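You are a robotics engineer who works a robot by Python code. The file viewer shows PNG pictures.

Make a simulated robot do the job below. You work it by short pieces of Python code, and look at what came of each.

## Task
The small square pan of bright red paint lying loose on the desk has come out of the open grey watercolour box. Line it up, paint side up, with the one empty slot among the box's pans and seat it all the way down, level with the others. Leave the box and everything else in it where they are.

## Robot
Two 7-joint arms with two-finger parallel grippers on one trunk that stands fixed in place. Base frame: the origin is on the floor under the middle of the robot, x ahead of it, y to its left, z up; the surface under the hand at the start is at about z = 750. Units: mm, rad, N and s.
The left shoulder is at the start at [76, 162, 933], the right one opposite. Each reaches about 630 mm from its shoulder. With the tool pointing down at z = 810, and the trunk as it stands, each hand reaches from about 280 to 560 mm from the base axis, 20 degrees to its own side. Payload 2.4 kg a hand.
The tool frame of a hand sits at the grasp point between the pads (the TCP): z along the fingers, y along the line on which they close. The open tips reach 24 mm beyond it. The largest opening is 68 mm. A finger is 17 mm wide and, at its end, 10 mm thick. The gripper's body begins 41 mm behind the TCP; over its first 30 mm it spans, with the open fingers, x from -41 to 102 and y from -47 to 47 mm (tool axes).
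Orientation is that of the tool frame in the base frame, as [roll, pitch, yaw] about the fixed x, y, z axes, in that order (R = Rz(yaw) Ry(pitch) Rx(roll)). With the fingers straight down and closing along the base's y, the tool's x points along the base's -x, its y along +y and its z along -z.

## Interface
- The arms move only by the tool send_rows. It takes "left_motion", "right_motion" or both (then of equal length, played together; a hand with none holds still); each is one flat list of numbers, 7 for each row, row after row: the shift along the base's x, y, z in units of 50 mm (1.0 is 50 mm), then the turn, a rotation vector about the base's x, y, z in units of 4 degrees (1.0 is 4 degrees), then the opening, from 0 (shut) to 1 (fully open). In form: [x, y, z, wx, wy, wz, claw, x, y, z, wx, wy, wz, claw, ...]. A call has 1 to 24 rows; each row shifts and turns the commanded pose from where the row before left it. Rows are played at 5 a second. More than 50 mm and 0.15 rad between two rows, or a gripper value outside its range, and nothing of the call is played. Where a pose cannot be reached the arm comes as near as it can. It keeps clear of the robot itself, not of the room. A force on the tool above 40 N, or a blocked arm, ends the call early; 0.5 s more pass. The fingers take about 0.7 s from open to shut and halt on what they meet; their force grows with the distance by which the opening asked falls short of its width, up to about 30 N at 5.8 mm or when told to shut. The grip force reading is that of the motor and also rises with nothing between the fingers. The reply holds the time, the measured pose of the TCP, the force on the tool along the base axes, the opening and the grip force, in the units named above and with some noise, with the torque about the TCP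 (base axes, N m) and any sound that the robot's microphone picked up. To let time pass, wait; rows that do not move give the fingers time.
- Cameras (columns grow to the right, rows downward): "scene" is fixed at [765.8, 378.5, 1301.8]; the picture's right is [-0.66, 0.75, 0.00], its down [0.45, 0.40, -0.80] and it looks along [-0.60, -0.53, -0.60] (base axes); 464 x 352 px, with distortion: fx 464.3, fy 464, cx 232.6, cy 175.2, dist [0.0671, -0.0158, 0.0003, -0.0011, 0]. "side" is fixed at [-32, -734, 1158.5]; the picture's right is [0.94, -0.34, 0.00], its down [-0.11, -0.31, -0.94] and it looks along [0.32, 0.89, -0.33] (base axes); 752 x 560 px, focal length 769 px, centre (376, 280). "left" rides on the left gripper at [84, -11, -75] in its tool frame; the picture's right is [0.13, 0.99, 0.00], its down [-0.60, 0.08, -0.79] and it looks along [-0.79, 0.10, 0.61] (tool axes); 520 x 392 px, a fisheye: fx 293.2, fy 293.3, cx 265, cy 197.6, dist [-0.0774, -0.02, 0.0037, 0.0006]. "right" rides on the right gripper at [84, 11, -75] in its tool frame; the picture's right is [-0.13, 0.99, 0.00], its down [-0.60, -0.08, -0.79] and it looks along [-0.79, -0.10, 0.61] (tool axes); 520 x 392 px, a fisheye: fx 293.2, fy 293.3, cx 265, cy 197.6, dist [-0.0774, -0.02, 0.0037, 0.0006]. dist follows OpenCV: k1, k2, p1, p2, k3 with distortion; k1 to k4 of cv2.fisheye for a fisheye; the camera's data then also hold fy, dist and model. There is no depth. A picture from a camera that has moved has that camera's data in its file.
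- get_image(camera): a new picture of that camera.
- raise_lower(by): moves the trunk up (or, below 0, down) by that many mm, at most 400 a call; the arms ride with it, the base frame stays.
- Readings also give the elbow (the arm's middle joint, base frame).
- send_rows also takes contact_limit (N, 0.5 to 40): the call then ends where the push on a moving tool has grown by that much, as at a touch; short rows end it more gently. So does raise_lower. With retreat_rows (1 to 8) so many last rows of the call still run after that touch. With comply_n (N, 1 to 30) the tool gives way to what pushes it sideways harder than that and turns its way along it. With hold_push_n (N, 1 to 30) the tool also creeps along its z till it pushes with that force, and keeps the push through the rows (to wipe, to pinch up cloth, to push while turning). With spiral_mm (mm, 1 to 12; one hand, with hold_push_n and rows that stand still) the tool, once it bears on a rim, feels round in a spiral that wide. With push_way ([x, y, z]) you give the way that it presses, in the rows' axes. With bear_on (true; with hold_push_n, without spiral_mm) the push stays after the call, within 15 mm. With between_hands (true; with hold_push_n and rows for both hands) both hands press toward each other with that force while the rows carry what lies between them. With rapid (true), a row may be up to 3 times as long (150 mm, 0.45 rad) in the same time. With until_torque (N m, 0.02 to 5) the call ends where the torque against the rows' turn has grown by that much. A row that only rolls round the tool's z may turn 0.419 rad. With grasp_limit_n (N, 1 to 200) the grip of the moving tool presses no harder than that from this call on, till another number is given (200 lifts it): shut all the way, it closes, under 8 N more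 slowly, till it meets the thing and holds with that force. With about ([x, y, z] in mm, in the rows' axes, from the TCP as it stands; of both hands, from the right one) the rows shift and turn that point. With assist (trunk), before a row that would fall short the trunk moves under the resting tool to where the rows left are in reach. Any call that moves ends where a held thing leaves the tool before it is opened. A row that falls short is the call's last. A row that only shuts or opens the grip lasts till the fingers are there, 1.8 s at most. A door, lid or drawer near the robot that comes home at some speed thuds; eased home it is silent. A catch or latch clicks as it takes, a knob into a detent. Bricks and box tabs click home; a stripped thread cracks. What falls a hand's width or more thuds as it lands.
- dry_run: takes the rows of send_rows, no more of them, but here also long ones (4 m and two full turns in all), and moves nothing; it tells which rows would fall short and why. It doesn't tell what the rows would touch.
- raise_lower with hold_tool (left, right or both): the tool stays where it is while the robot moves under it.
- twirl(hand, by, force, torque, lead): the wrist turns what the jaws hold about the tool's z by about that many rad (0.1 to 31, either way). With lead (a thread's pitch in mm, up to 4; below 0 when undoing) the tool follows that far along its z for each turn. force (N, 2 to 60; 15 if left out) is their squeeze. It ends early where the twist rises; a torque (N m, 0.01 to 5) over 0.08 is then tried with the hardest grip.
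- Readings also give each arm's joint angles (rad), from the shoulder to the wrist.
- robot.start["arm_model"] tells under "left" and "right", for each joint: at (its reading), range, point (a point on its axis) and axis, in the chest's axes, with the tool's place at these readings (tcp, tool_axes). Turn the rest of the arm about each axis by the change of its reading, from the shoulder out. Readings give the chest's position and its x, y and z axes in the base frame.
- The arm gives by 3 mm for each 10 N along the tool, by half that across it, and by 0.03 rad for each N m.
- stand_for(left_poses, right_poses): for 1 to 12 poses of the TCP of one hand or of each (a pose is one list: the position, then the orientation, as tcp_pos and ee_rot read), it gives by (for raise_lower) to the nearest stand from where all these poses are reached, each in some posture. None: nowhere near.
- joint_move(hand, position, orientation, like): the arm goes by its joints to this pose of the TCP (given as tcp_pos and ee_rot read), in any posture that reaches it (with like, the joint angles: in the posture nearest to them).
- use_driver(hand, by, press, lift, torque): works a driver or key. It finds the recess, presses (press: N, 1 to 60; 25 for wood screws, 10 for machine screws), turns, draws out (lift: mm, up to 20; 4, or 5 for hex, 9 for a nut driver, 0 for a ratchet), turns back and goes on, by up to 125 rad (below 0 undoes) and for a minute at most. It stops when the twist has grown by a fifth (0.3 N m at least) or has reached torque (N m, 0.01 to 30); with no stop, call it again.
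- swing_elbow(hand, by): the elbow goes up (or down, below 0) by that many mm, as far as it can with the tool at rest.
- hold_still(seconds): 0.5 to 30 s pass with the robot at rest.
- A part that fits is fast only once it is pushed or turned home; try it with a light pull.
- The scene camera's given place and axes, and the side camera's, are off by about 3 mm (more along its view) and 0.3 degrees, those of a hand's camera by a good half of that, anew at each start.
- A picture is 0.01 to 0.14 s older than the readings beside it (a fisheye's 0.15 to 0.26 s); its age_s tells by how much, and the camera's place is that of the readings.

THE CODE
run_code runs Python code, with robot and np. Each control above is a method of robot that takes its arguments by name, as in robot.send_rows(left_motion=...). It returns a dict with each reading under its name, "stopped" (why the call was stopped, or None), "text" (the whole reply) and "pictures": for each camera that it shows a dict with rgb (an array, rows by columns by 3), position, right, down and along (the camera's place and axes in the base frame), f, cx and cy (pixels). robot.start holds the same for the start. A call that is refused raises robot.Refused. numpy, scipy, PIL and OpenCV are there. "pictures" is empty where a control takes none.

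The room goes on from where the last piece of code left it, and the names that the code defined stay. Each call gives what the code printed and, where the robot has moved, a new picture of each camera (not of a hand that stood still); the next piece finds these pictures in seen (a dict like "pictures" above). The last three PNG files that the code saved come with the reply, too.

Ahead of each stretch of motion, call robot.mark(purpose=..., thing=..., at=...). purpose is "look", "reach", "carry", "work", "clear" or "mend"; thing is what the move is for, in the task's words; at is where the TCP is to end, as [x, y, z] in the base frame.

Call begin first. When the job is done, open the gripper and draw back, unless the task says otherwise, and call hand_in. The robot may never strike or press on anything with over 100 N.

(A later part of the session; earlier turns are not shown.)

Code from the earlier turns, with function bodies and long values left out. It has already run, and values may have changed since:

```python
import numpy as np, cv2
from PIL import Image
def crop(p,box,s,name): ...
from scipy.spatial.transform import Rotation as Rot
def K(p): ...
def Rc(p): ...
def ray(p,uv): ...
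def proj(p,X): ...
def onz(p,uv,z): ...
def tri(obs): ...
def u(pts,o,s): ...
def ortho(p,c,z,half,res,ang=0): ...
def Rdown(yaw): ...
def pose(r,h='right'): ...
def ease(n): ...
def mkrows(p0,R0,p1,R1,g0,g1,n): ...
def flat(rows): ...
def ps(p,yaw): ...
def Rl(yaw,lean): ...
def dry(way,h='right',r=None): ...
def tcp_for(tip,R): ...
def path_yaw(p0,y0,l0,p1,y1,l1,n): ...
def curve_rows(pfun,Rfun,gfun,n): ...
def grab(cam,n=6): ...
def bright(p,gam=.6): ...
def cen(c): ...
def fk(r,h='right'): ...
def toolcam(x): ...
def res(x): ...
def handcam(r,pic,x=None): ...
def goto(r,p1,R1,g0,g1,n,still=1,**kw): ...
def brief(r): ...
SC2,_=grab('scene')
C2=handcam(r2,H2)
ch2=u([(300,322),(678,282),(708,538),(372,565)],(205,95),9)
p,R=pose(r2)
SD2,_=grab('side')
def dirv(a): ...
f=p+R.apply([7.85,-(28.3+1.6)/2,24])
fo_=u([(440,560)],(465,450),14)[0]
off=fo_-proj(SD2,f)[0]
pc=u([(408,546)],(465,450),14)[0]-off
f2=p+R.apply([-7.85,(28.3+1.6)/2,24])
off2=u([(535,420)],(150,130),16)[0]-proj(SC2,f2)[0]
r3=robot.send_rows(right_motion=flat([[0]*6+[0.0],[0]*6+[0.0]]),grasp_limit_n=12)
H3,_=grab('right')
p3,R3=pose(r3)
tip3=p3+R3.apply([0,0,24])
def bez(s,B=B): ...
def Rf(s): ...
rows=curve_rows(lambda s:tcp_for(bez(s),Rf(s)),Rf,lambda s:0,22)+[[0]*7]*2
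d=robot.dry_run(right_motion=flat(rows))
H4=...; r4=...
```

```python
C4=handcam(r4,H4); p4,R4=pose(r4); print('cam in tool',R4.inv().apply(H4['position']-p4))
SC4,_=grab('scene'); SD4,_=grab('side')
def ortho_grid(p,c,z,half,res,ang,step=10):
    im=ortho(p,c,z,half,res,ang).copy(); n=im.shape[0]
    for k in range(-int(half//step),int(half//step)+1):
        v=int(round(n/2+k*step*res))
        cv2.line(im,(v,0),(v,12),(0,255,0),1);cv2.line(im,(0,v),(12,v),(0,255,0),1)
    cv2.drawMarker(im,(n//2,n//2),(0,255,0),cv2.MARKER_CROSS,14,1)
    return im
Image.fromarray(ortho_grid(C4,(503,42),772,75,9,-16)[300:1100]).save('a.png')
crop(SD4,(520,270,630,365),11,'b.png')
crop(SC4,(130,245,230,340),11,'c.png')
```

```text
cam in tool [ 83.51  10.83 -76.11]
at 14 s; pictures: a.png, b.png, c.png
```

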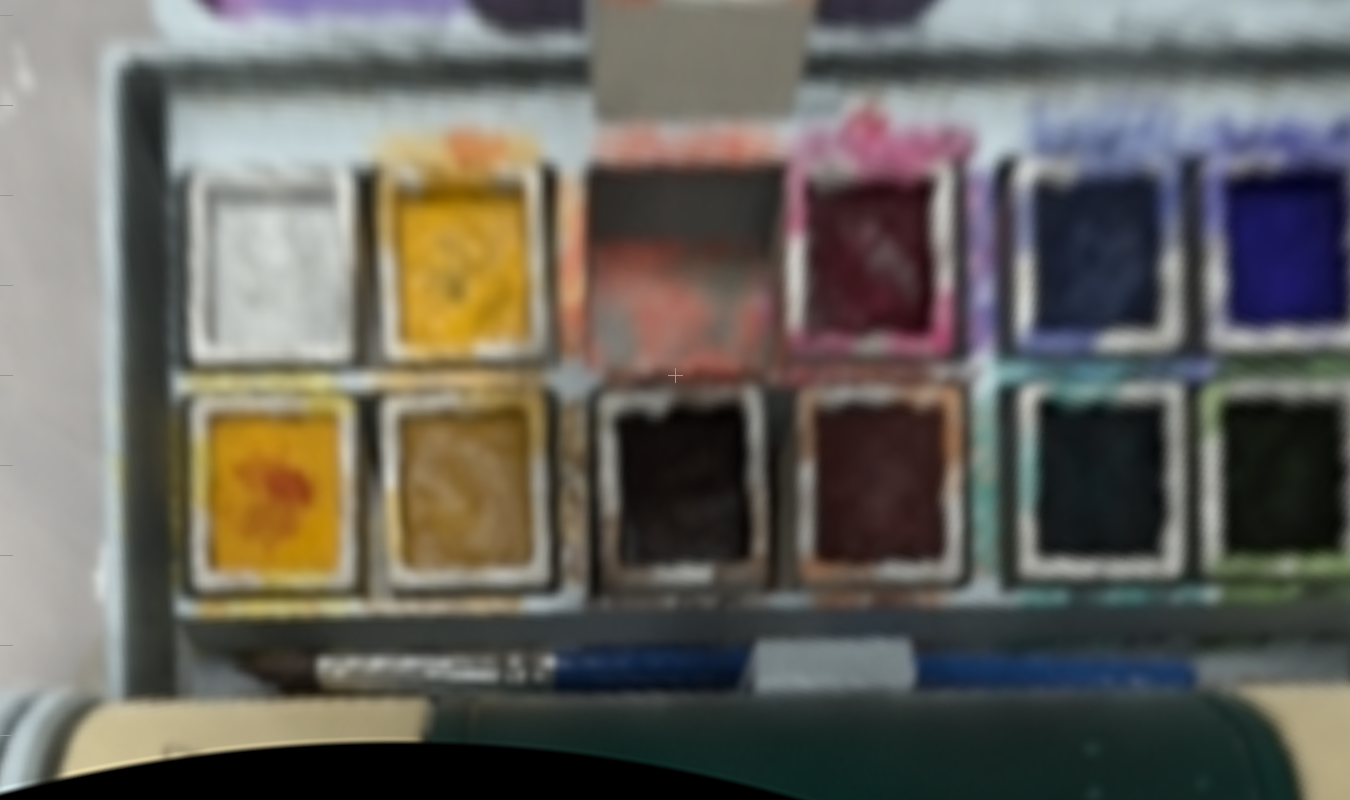

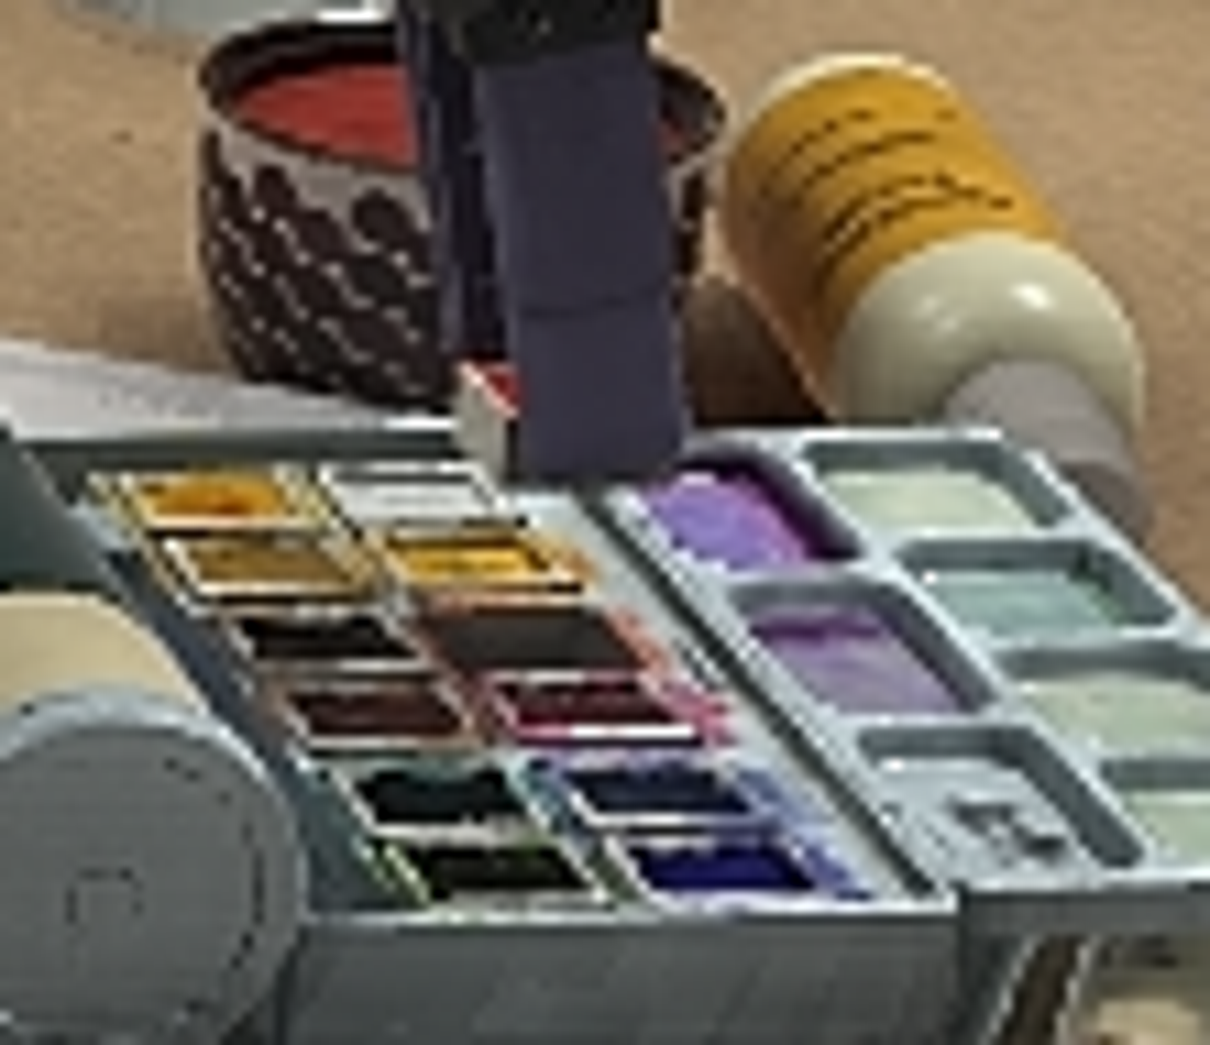

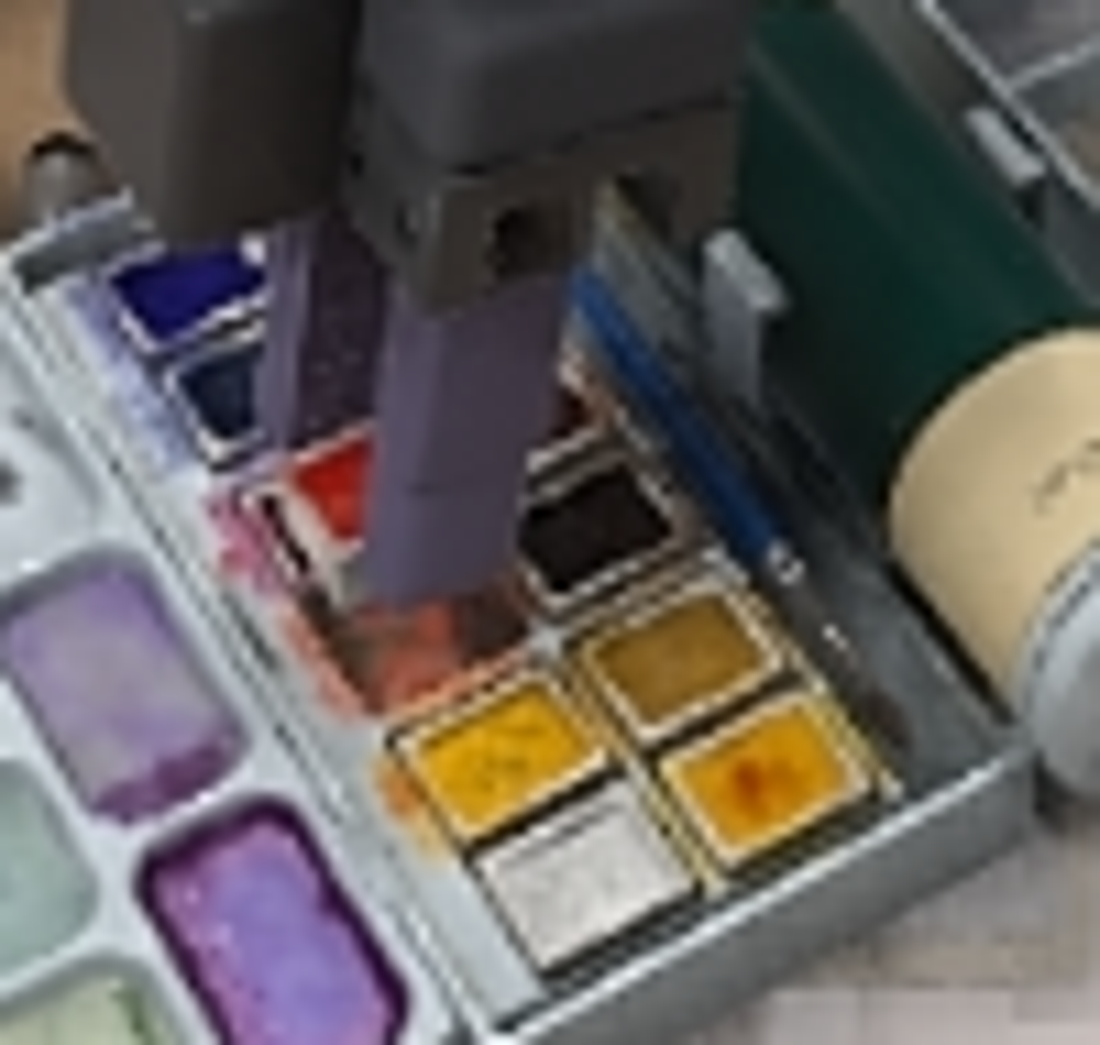

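```python
C3=handcam(r3,H3)
ch3=u([(308,320),(686,284),(714,538),(378,565)],(205,95),9)
ZT=758.6
X=onz(C3,ch3,ZT); pc=X.mean(0); print('pan top at grasp',pc)
yaw3=113.8
def panpts(c,yaw,L=20.7,W=17.4,H=9.2,t=.45):
    ex,ey=dirv(yaw),dirv(yaw+90); o=[]
    for dz,ins in ((0,0),(-H,t)):
        for sx,sy in ((-1,-1),(-1,1),(1,1),(1,-1)): o.append(c+ex*sx*(L/2-ins)+ey*sy*(W/2-ins)+[0,0,dz])
    return np.array(o)
PAN_T=R3.inv().apply(panpts(pc,yaw3)-p3); print(PAN_T[:4].mean(0))
def pan_now(r):
    p,R=pose(r); return p+R.apply(PAN_T)
def overlay(pic,box,s,polys,name,off=(0,0),gam=1):
    im=np.array(Image.fromarray(bright(pic,gam)['rgb']).crop(box).resize(((box[2]-box[0])*s,(box[3]-box[1])*s),Image.BICUBIC))
    for X,col in polys:
        uv=(proj(pic,X)+np.array(off)+.5-box[:2])*s
        for q in uv: cv2.circle(im,(int(round(q[0])),int(round(q[1]))),4,col,-1)
    Image.fromarray(im).save(name)
def from_ortho(px,py,C,z0,z,c=(503,42),ang=-16,res=9,half=75,y0=300):
    n=2*half*res; V=(py+y0)/res-half; U=px/res-half
    X=np.array([c[0],c[1],z0])-V*dirv(ang)-U*dirv(ang+90)
    d=X-C['position']; return C['position']+d*(z-C['position'][2])/d[2]
feat={'white':(271,268),'yel':(463,264),'crim':(870,255),'navy':(1097,253),'ory':(273,492),'ochre':(466,491),'black':(683,486),'brown':(882,484),'dgreen':(1102,480),'cross1':(572,378),'cross2':(985,372)}
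PN=pan_now(r4); print(PN)
F=np.array([from_ortho(*v,C4,772,773) for v in feat.values()])
overlay(SD4,(545,295,600,350),20,[(PN,(0,255,0)),(F,(0,255,255))],'a.png')
overlay(SC4,(140,275,215,340),15,[(PN,(0,255,0)),(F,(0,255,255))],'b.png')
```

```text
pan top at grasp [ 253.47 -217.29  758.6 ]
[-0.44 -0.09 21.25]
[[502.61  34.54 805.56]
 [507.35  51.28 805.47]
 [527.27  45.64 805.41]
 [522.53  28.9  805.5 ]
 [503.13  34.81 796.36]
 [507.62  50.69 796.27]
 [526.67  45.29 796.21]
 [522.18  29.42 796.3 ]]
at 14 s; pictures: a.png, b.png
```

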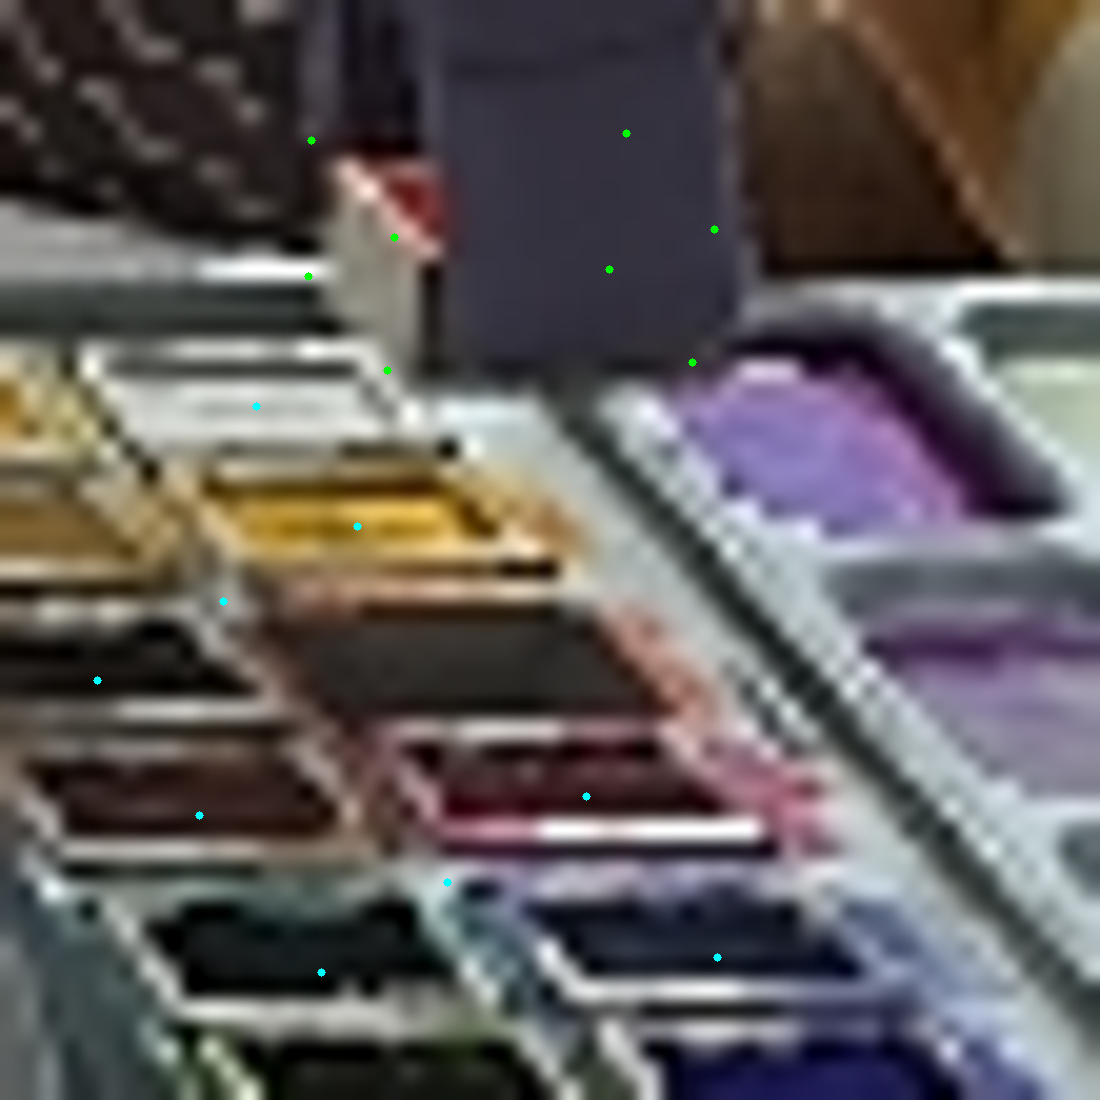

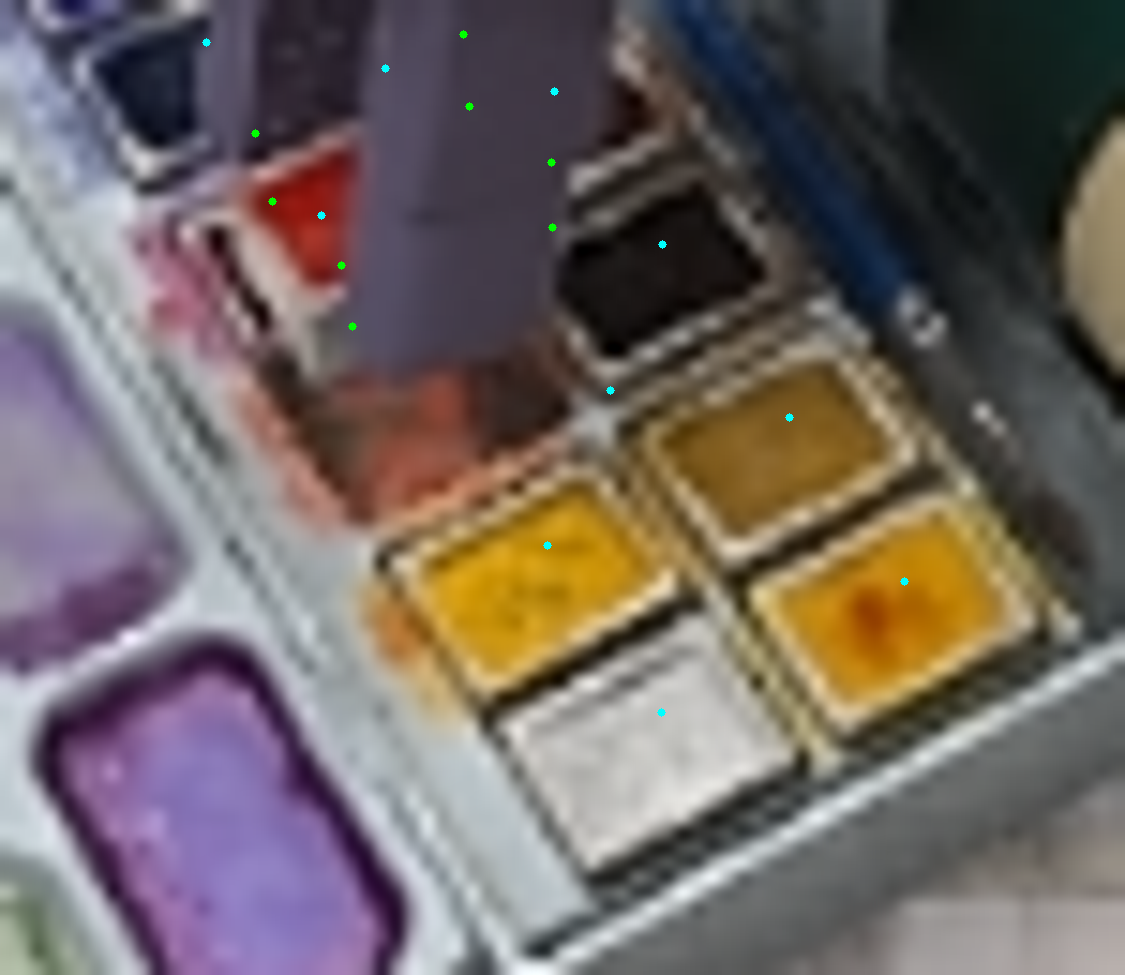

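```python
offD=np.array([26,18])/20; offC=np.array([-21.5,48.5])/15
obsD={'crim':(575,780),'yel':(348,510),'brown':(190,797),'navy':(700,938),'dgreen':(305,955)}
obsC={'yel':(535,578),'ochre':(778,452),'white':(650,745),'ory':(892,612),'cross1':(597,425)}
for nm,pic,obs,o,s,off in (('side',SD4,obsD,(545,295),20,offD),('scene',SC4,obsC,(140,275),15,offC)):
    for k,v in obs.items():
        uvh=proj(C4,from_ortho(*feat[k],C4,772,772))[0]
        print(nm,k,tri([(C4,uvh),(pic,u([v],o,s)[0]-off)]))
ZB=775.3
for k,v in {'farL':(588,166),'farR':(787,163),'nearL':(588,369),'nearR':(787,366),'aim':(685,262)}.items(): print(k,from_ortho(*v,C4,772,ZB))
print(np.linalg.norm(from_ortho(271,268,C4,772,ZB)-from_ortho(1097,253,C4,772,ZB)))
Image.fromarray(ortho_grid(C4,from_ortho(685,262,C4,772,ZB),ZB,38,16,-15.3)[300:1100]).save('a.png')
```

```text
side crim (array([507.07,  19.36, 775.16]), [array([-0. , -0.3]), array([ 0.1, -0.1])])
side yel (array([517.86,  61.88, 775.64]), [array([-0. , -0.2]), array([ 0.1, -0. ])])
side brown (array([482.74,  25.08, 775.34]), [array([-0.1, -0.5]), array([ 0.2, -0.1])])
side navy (array([500.46,  -4.19, 775.14]), [array([-0.1, -0.4]), array([ 0.1, -0.1])])
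side dgreen (array([476.57,   2.15, 775.1 ]), [array([-0.1, -0.8]), array([ 0.3, -0.2])])
scene yel (array([519.31,  61.6 , 774.21]), [array([-0.,  0.]), array([0., 0.])])
scene ochre (array([495.32,  68.24, 774.29]), [array([ 0.2, -0.2]), array([-0.1, -0. ])])
scene white (array([524.66,  81.92, 774.13]), [array([ 0.1, -0.1]), array([-0.1, -0. ])])
scene ory (array([500.93,  88.43, 774.4 ]), [array([ 0.2, -0.2]), array([-0.1, -0. ])])
scene cross1 (array([504.08,  53.62, 774.24]), [array([-0.,  0.]), array([0., 0.])])
farL [524.74  45.93 775.3 ]
farR [519.14  25.23 775.3 ]
nearL [503.71  51.96 775.3 ]
nearR [498.1   31.26 775.3 ]
aim [511.91  38.73 775.3 ]
89.04199505911771
at 14 s; pictures: a.png
```

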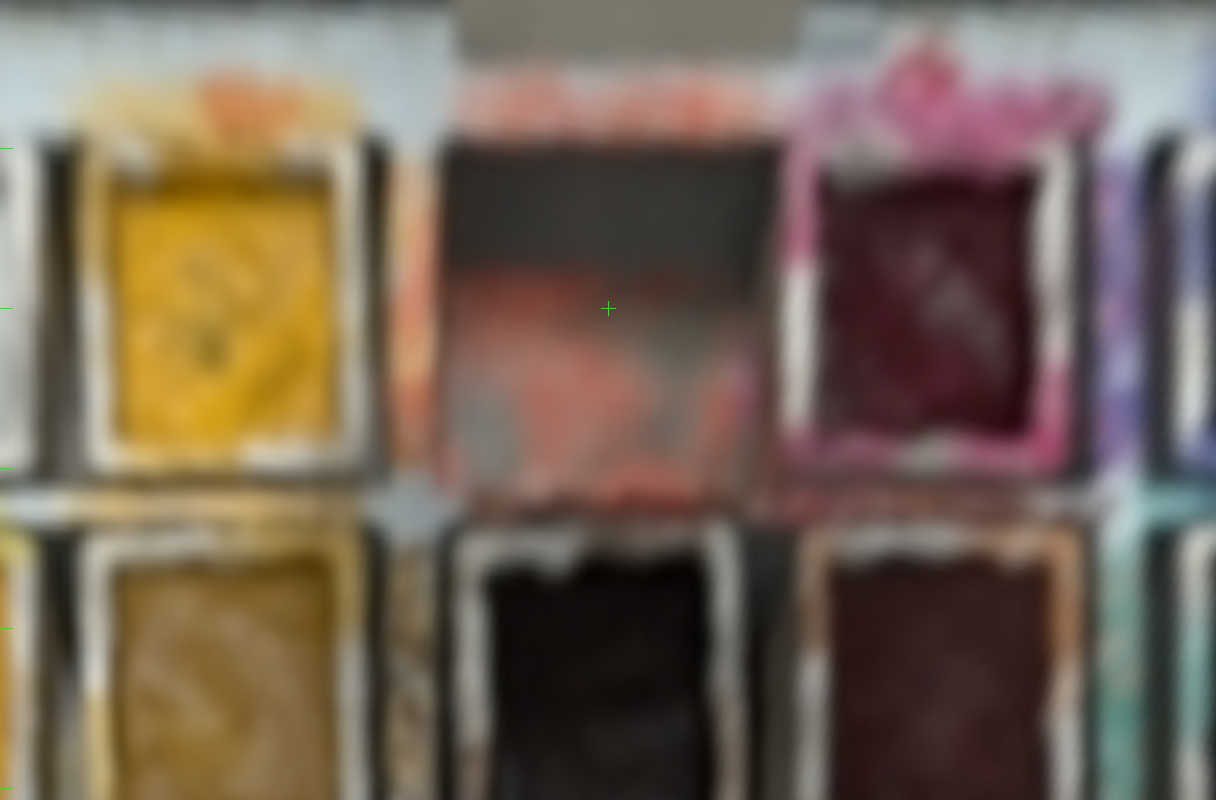

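```python
def pan_pose(r):
    Q=pan_now(r); e=Q[2]-Q[1]; return Q[:4].mean(0),np.degrees(np.arctan2(-e[1],-e[0])) if e[0]<0 else np.degrees(np.arctan2(e[1],e[0]))
def move_pan(r,c,yaw,n,still=2,g=0,**kw):
    p,R=pose(r); c0,y0=pan_pose(r); dR=Rot.from_euler('z',yaw-y0,degrees=True)
    return goto(r,np.array(c)+dR.apply(p-c0),dR*R,g,g,n,still,**kw)
print(pan_pose(r4))
r5=move_pan(r4,[512.3,38.6,786.5],-15.2,4); brief(r5); print(pan_pose(r5))
H5,_=grab('right'); SC5,_=grab('scene'); SD5,_=grab('side'); C5=handcam(r5,H5)
crop(bright(H5,.85),(195,70,335,180),9,'a.png')
PN=pan_now(r5); F=np.array([from_ortho(*v,C4,772,774.8) for v in feat.values()])
overlay(SD5,(545,295,600,350),20,[(PN,(0,255,0)),(F,(0,255,255))],'b.png',offD)
overlay(SC5,(140,275,215,340),15,[(PN,(0,255,0)),(F,(0,255,255))],'c.png',offC)
```

```text
(array([514.94,  40.09, 805.49]), np.float64(-15.817726480782323))
t 16.6 stopped None tcp [506.8  37.7 806.2] tip [511.47  36.36 782.7 ] yaw -15.30 lean 11.69 roll -0.15 F [-0.4, 0.0, -0.3] T [0.01, -0.02, 0.01] w 17.1 grip 11.7
(array([511.33,  36.32, 785.48]), np.float64(-15.313896431409727))
at 17 s; pictures: scene, right, side, a.png, b.png, c.png
```

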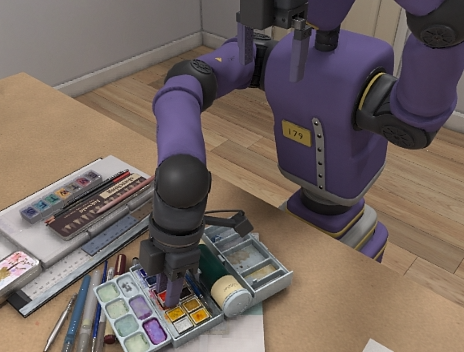

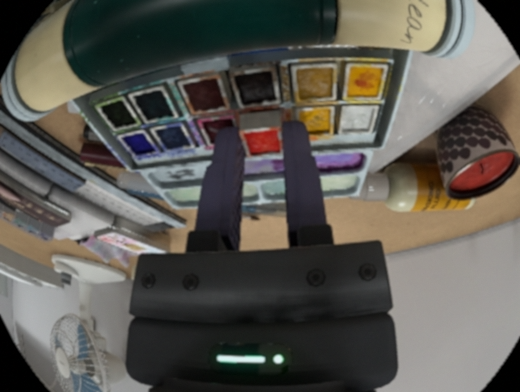

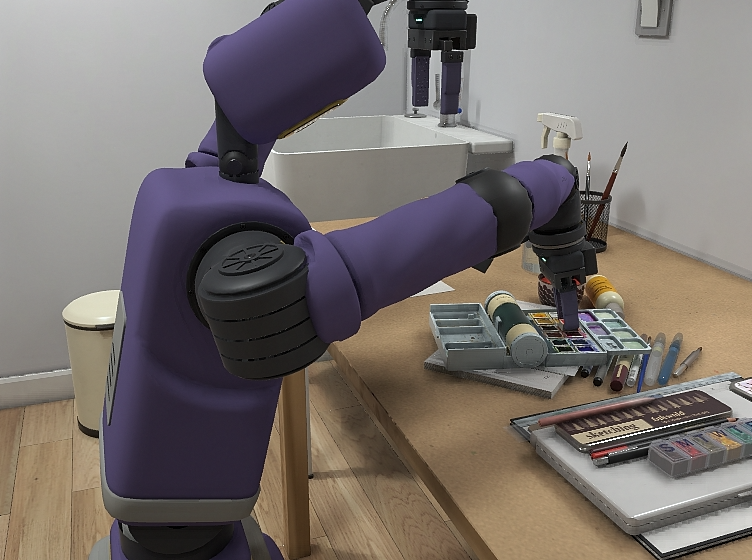

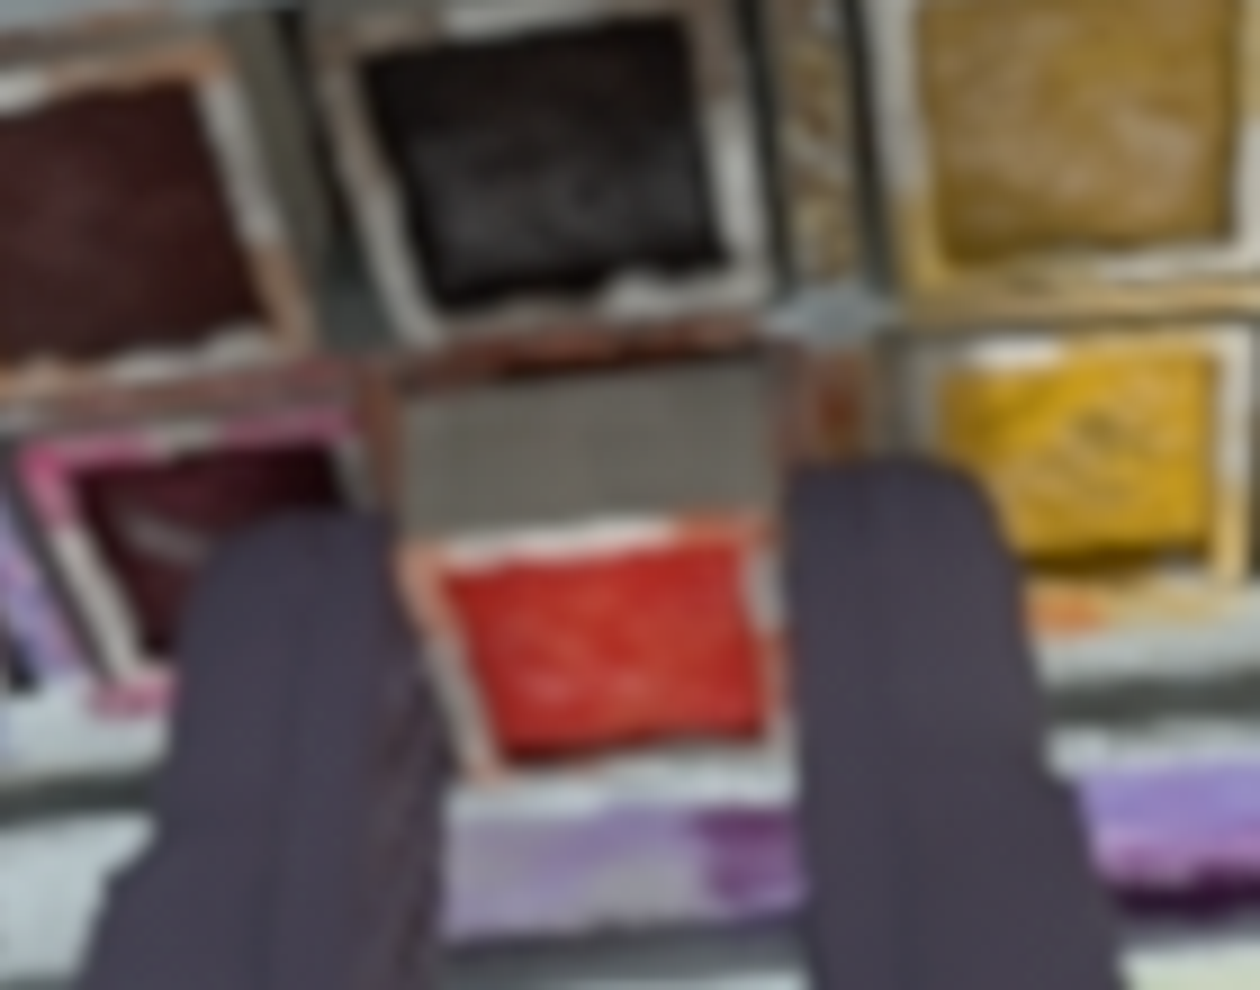

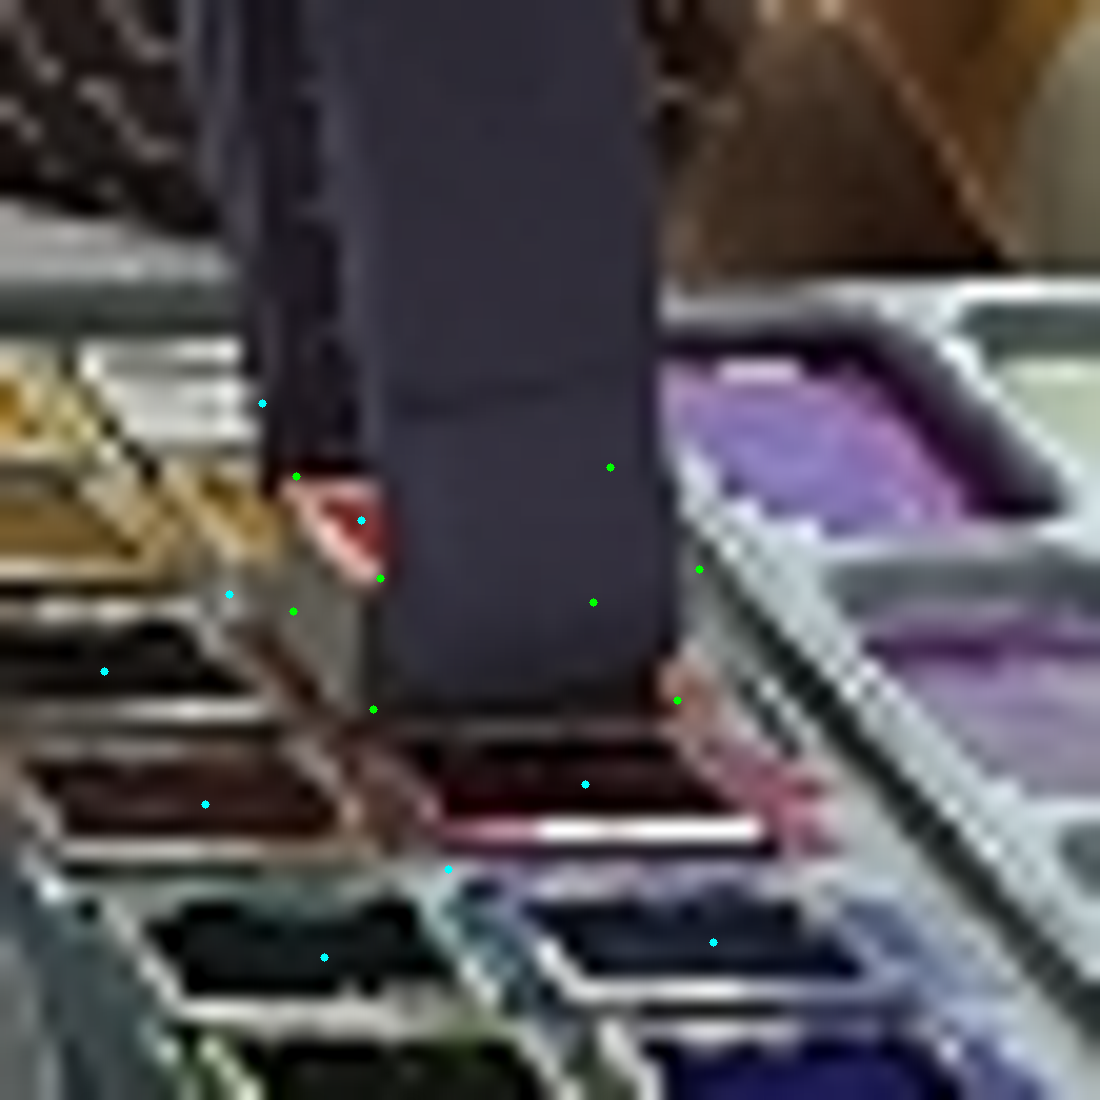

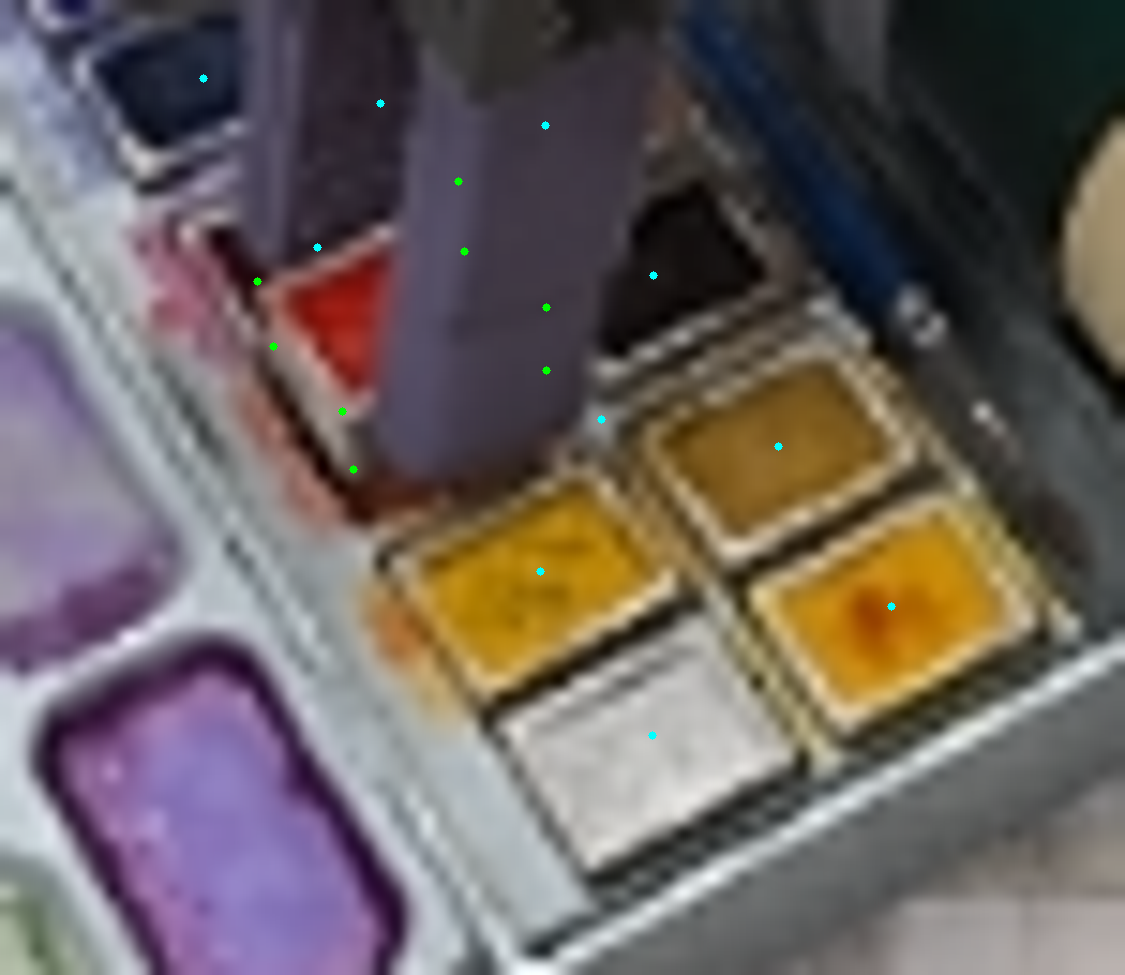

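```python
p5,R5=pose(r5); print('cam in tool',R5.inv().apply(H5['position']-p5), 'cam rep shift',H5['position']-H4['position'],'model shift',C5['position']-C4['position'])
# homography-based registration of the box plane between pictures 4 and 5
def reg(Ca,Cb,z,c=(490,46),half=60,res=6,ang=-15.2):
    A=cv2.cvtColor(ortho(Ca,c,z,half,res,ang),cv2.COLOR_RGB2GRAY).astype(np.float32)
    B_=cv2.cvtColor(ortho(Cb,c,z,half,res,ang),cv2.COLOR_RGB2GRAY).astype(np.float32)
    m=np.zeros(A.shape,np.uint8); n=A.shape[0]
    m[int(n/2-12*res):int(n/2+11*res),int(n/2-52*res):int(n/2+55*res)]=1
    m[int(n/2-35*res):int(n/2-10*res),int(n/2-52*res):int(n/2-28*res)]=1
    m[int(n/2-35*res):int(n/2-10*res),int(n/2+36*res):int(n/2+55*res)]=1
    W=np.eye(2,3,dtype=np.float32)
    cc,W=cv2.findTransformECC(A,B_,W,cv2.MOTION_AFFINE,(3,200,1e-6),m,5)
    q=np.array([n/2,n/2-23*res,1]); d=(W@q-q[:2])/res
    return cc,W,-d[1]*dirv(ang)-d[0]*dirv(ang+90)
for z in (773.5,774.8,776):
    cc,W,d=reg(C4,C5,z); print(z,cc,np.round(W[:,:2],4).tolist(),'slot appears shifted by',d)
im=ortho_grid(C5,(512.3,38.6),774.8,38,16,-15.2)
Q=pan_now(r5)[4:]
for q in Q:
    e=q-[512.3,38.6,0]; cv2.circle(im,(int(608-16*e@dirv(74.8)),int(608-16*e@dirv(-15.2))),4,(0,255,0),-1)
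Image.fromarray(im[300:1100]).save('a.png')
```

```text
cam in tool [ 84.23  11.47 -75.25] cam rep shift [ -4.2  -3.8 -20.9] model shift [ -3.86  -4.56 -19.91]
773.5 0.9818481641065023 [[1.0097999572753906, -0.0015999999595806003], [-0.0003000000142492354, 1.007099986076355]] slot appears shifted by [ 0.28 -2.65  0.  ]
774.8 0.9812117372716904 [[1.0069999694824219, -0.0010000000474974513], [-0.00019999999494757503, 1.0047999620437622]] slot appears shifted by [-0.01 -2.57  0.  ]
776 0.9787046783543449 [[1.0046000480651855, -0.00039999998989515007], [-0.0003000000142492354, 1.0003999471664429]] slot appears shifted by [-0.33 -2.47  0.  ]
at 17 s; pictures: a.png
```

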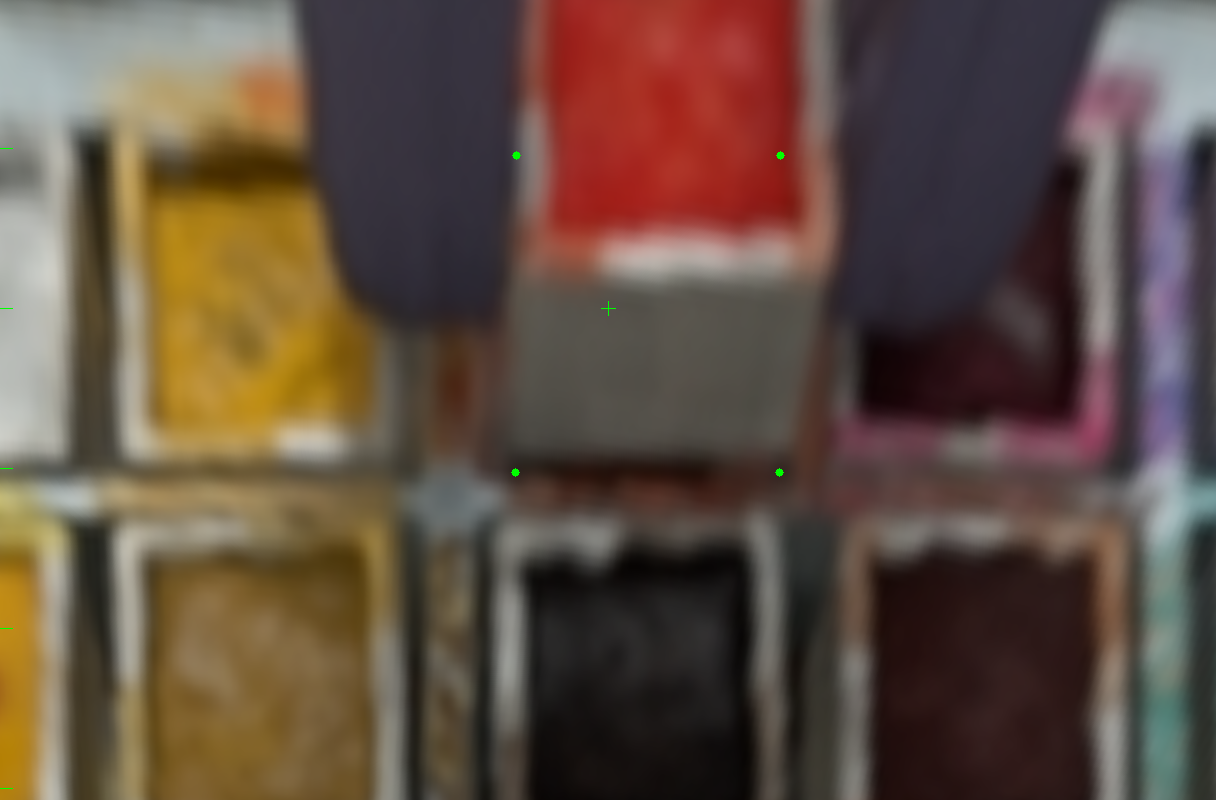

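```python
r5b=robot.hold_still(seconds=0.6); brief(r5b); print(pan_pose(r5b))
H5b,_=grab('right'); C5b=handcam(r5b,H5b)
for z in (774.8,):
    cc,W,d=reg(C4,C5b,z); print(z,cc,np.round(W[:,:2],4).tolist(),'slot appears shifted by',d)
im=ortho_grid(C5b,(512.3+d[0],38.6+d[1]),774.8,38,16,-15.2)
for q in pan_now(r5b)[4:]:
    e=q-[512.3+d[0],38.6+d[1],0]; cv2.circle(im,(int(608-16*e@dirv(74.8)),int(608-16*e@dirv(-15.2))),4,(0,255,0),-1)
Image.fromarray(im[300:1100]).save('a.png')
```

```text
t 17.2 stopped None tcp [506.9  37.8 806.2] tip [511.57  36.45 782.7 ] yaw -15.42 lean 11.69 roll -0.15 F [-0.2, -0.7, 0.3] T [0.0, -0.02, -0.02] w 17.1 grip 11.4
(array([511.42,  36.41, 785.48]), np.float64(-15.42848799043592))
774.8 0.9799560384376651 [[1.0029000043869019, -0.002099999925121665], [0.002199999988079071, 1.0020999908447266]] slot appears shifted by [ 1.21 -0.53  0.  ]
at 17 s; pictures: scene, side, a.png
```

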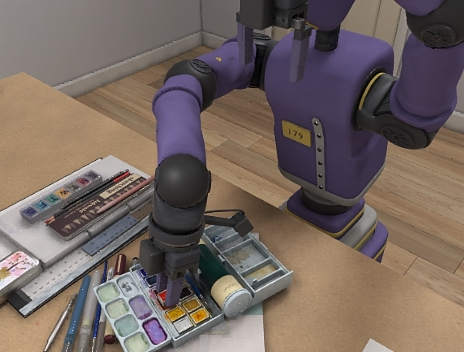

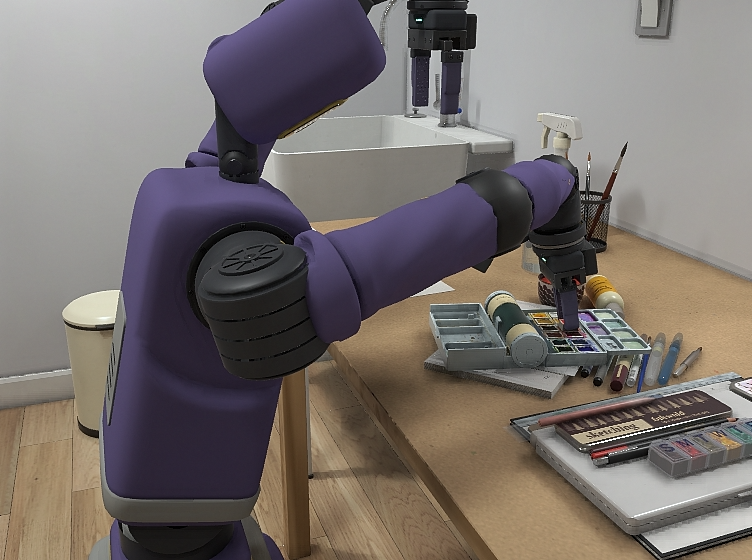

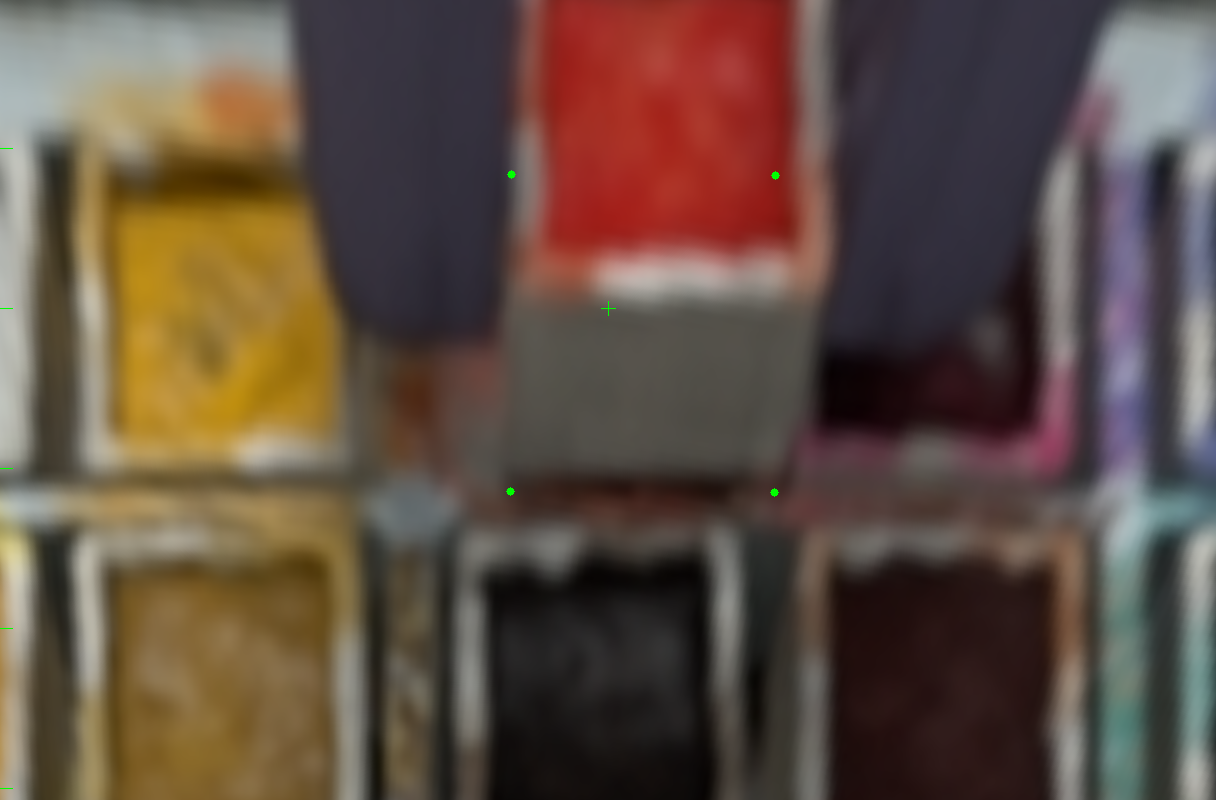

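```python
SC5,_=grab('scene'); SD5,_=grab('side')
PN=pan_now(r5b); F=np.array([from_ortho(*v,C4,772,774.8) for v in feat.values()])+d
overlay(SD5,(545,305,595,350),22,[(PN,(0,255,0)),(F,(0,255,255))],'b.png',(0.6,0.7))
overlay(SC5,(145,280,205,330),18,[(PN,(0,255,0)),(F,(0,255,255))],'c.png',(-1.0,3.0))
```

```text
at 17 s; pictures: b.png, c.png
```

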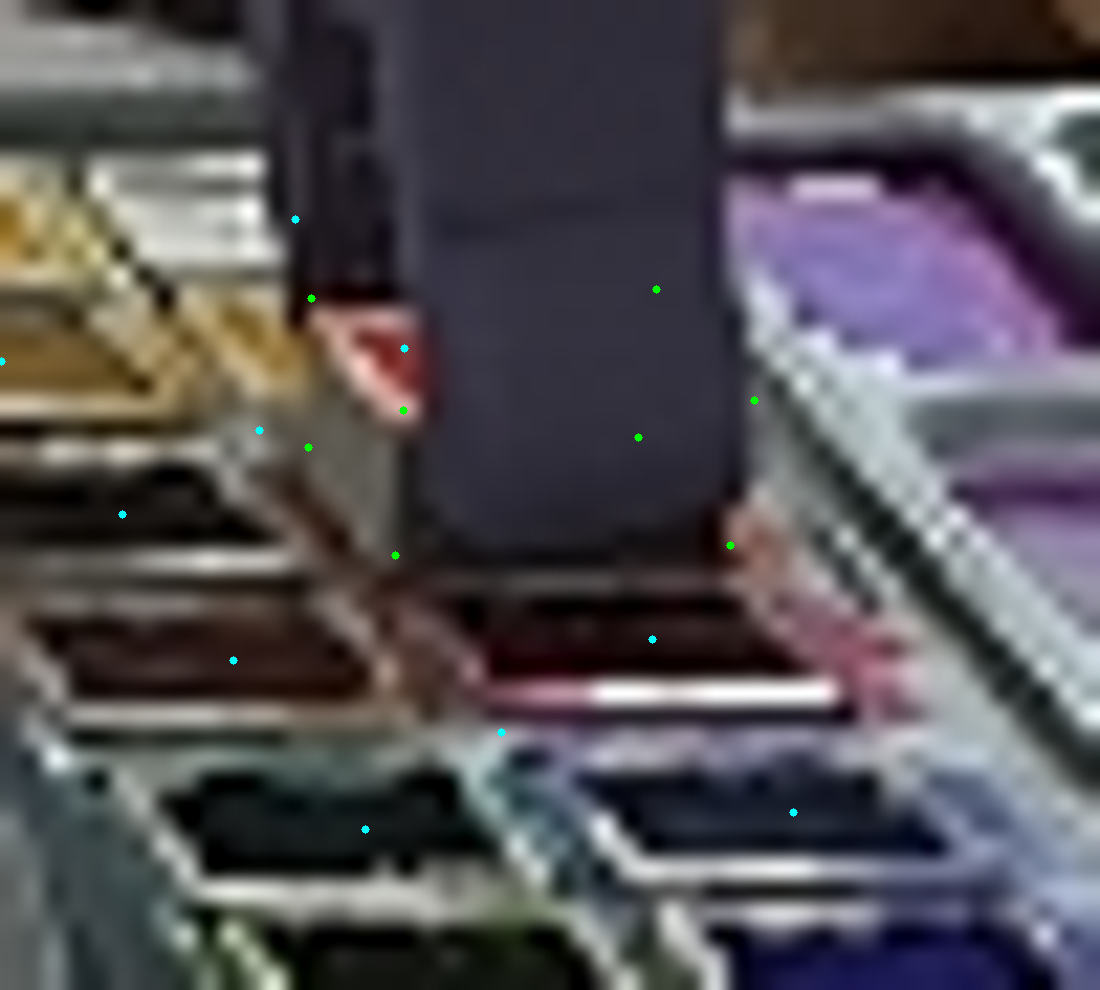

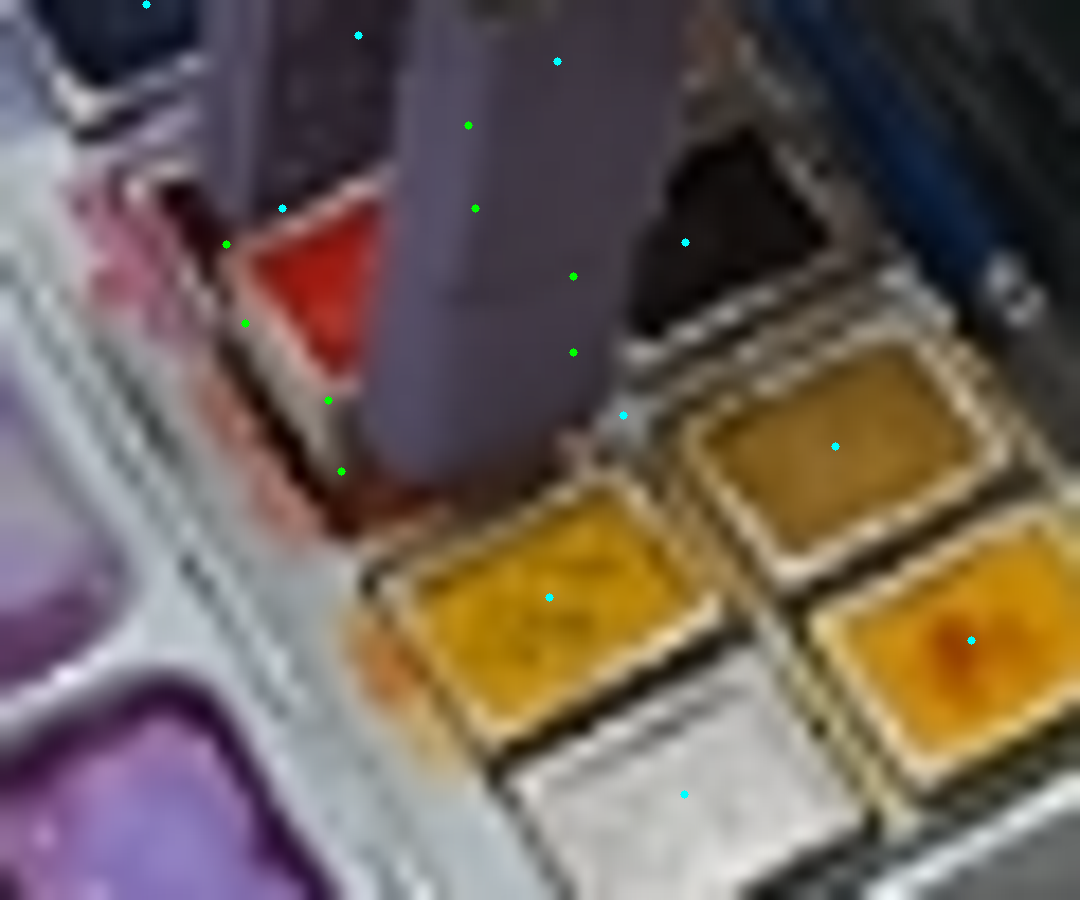

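```python
sh=0.6*dirv(-15.2)+2.1*dirv(74.8)
rows=[list(sh/2/50)+[0,0,0,0]]*2+[[0]*7]+[[0,0,-0.96/50,0,0,0,0]]*5+[[0]*7]*3
robot.mark(purpose='carry',thing='red paint pan',at=[float(x) for x in pose(r5b)[0]+sh+[0,0,-4.8]])
r6=robot.send_rows(right_motion=flat(rows),contact_limit=2.5); brief(r6); print(pan_pose(r6))
H6,_=grab('right'); SC6,_=grab('scene'); SD6,_=grab('side'); C6=handcam(r6,H6)
crop(bright(H6,.85),(195,70,335,180),9,'a.png'); crop(SD6,(545,305,595,350),22,'b.png'); crop(SC6,(145,280,205,330),18,'c.png')
```

```text
t 19.6 stopped None tcp [507.2  39.  801.6] tip [511.87  37.65 778.1 ] yaw -15.42 lean 11.69 roll -0.15 F [0.1, -0.4, -0.9] T [-0.03, -0.02, 0.0] w 17.1 grip 11.2
(array([511.72,  37.61, 780.88]), np.float64(-15.428487990435876))
at 20 s; pictures: scene, right, side, a.png, b.png, c.png
```

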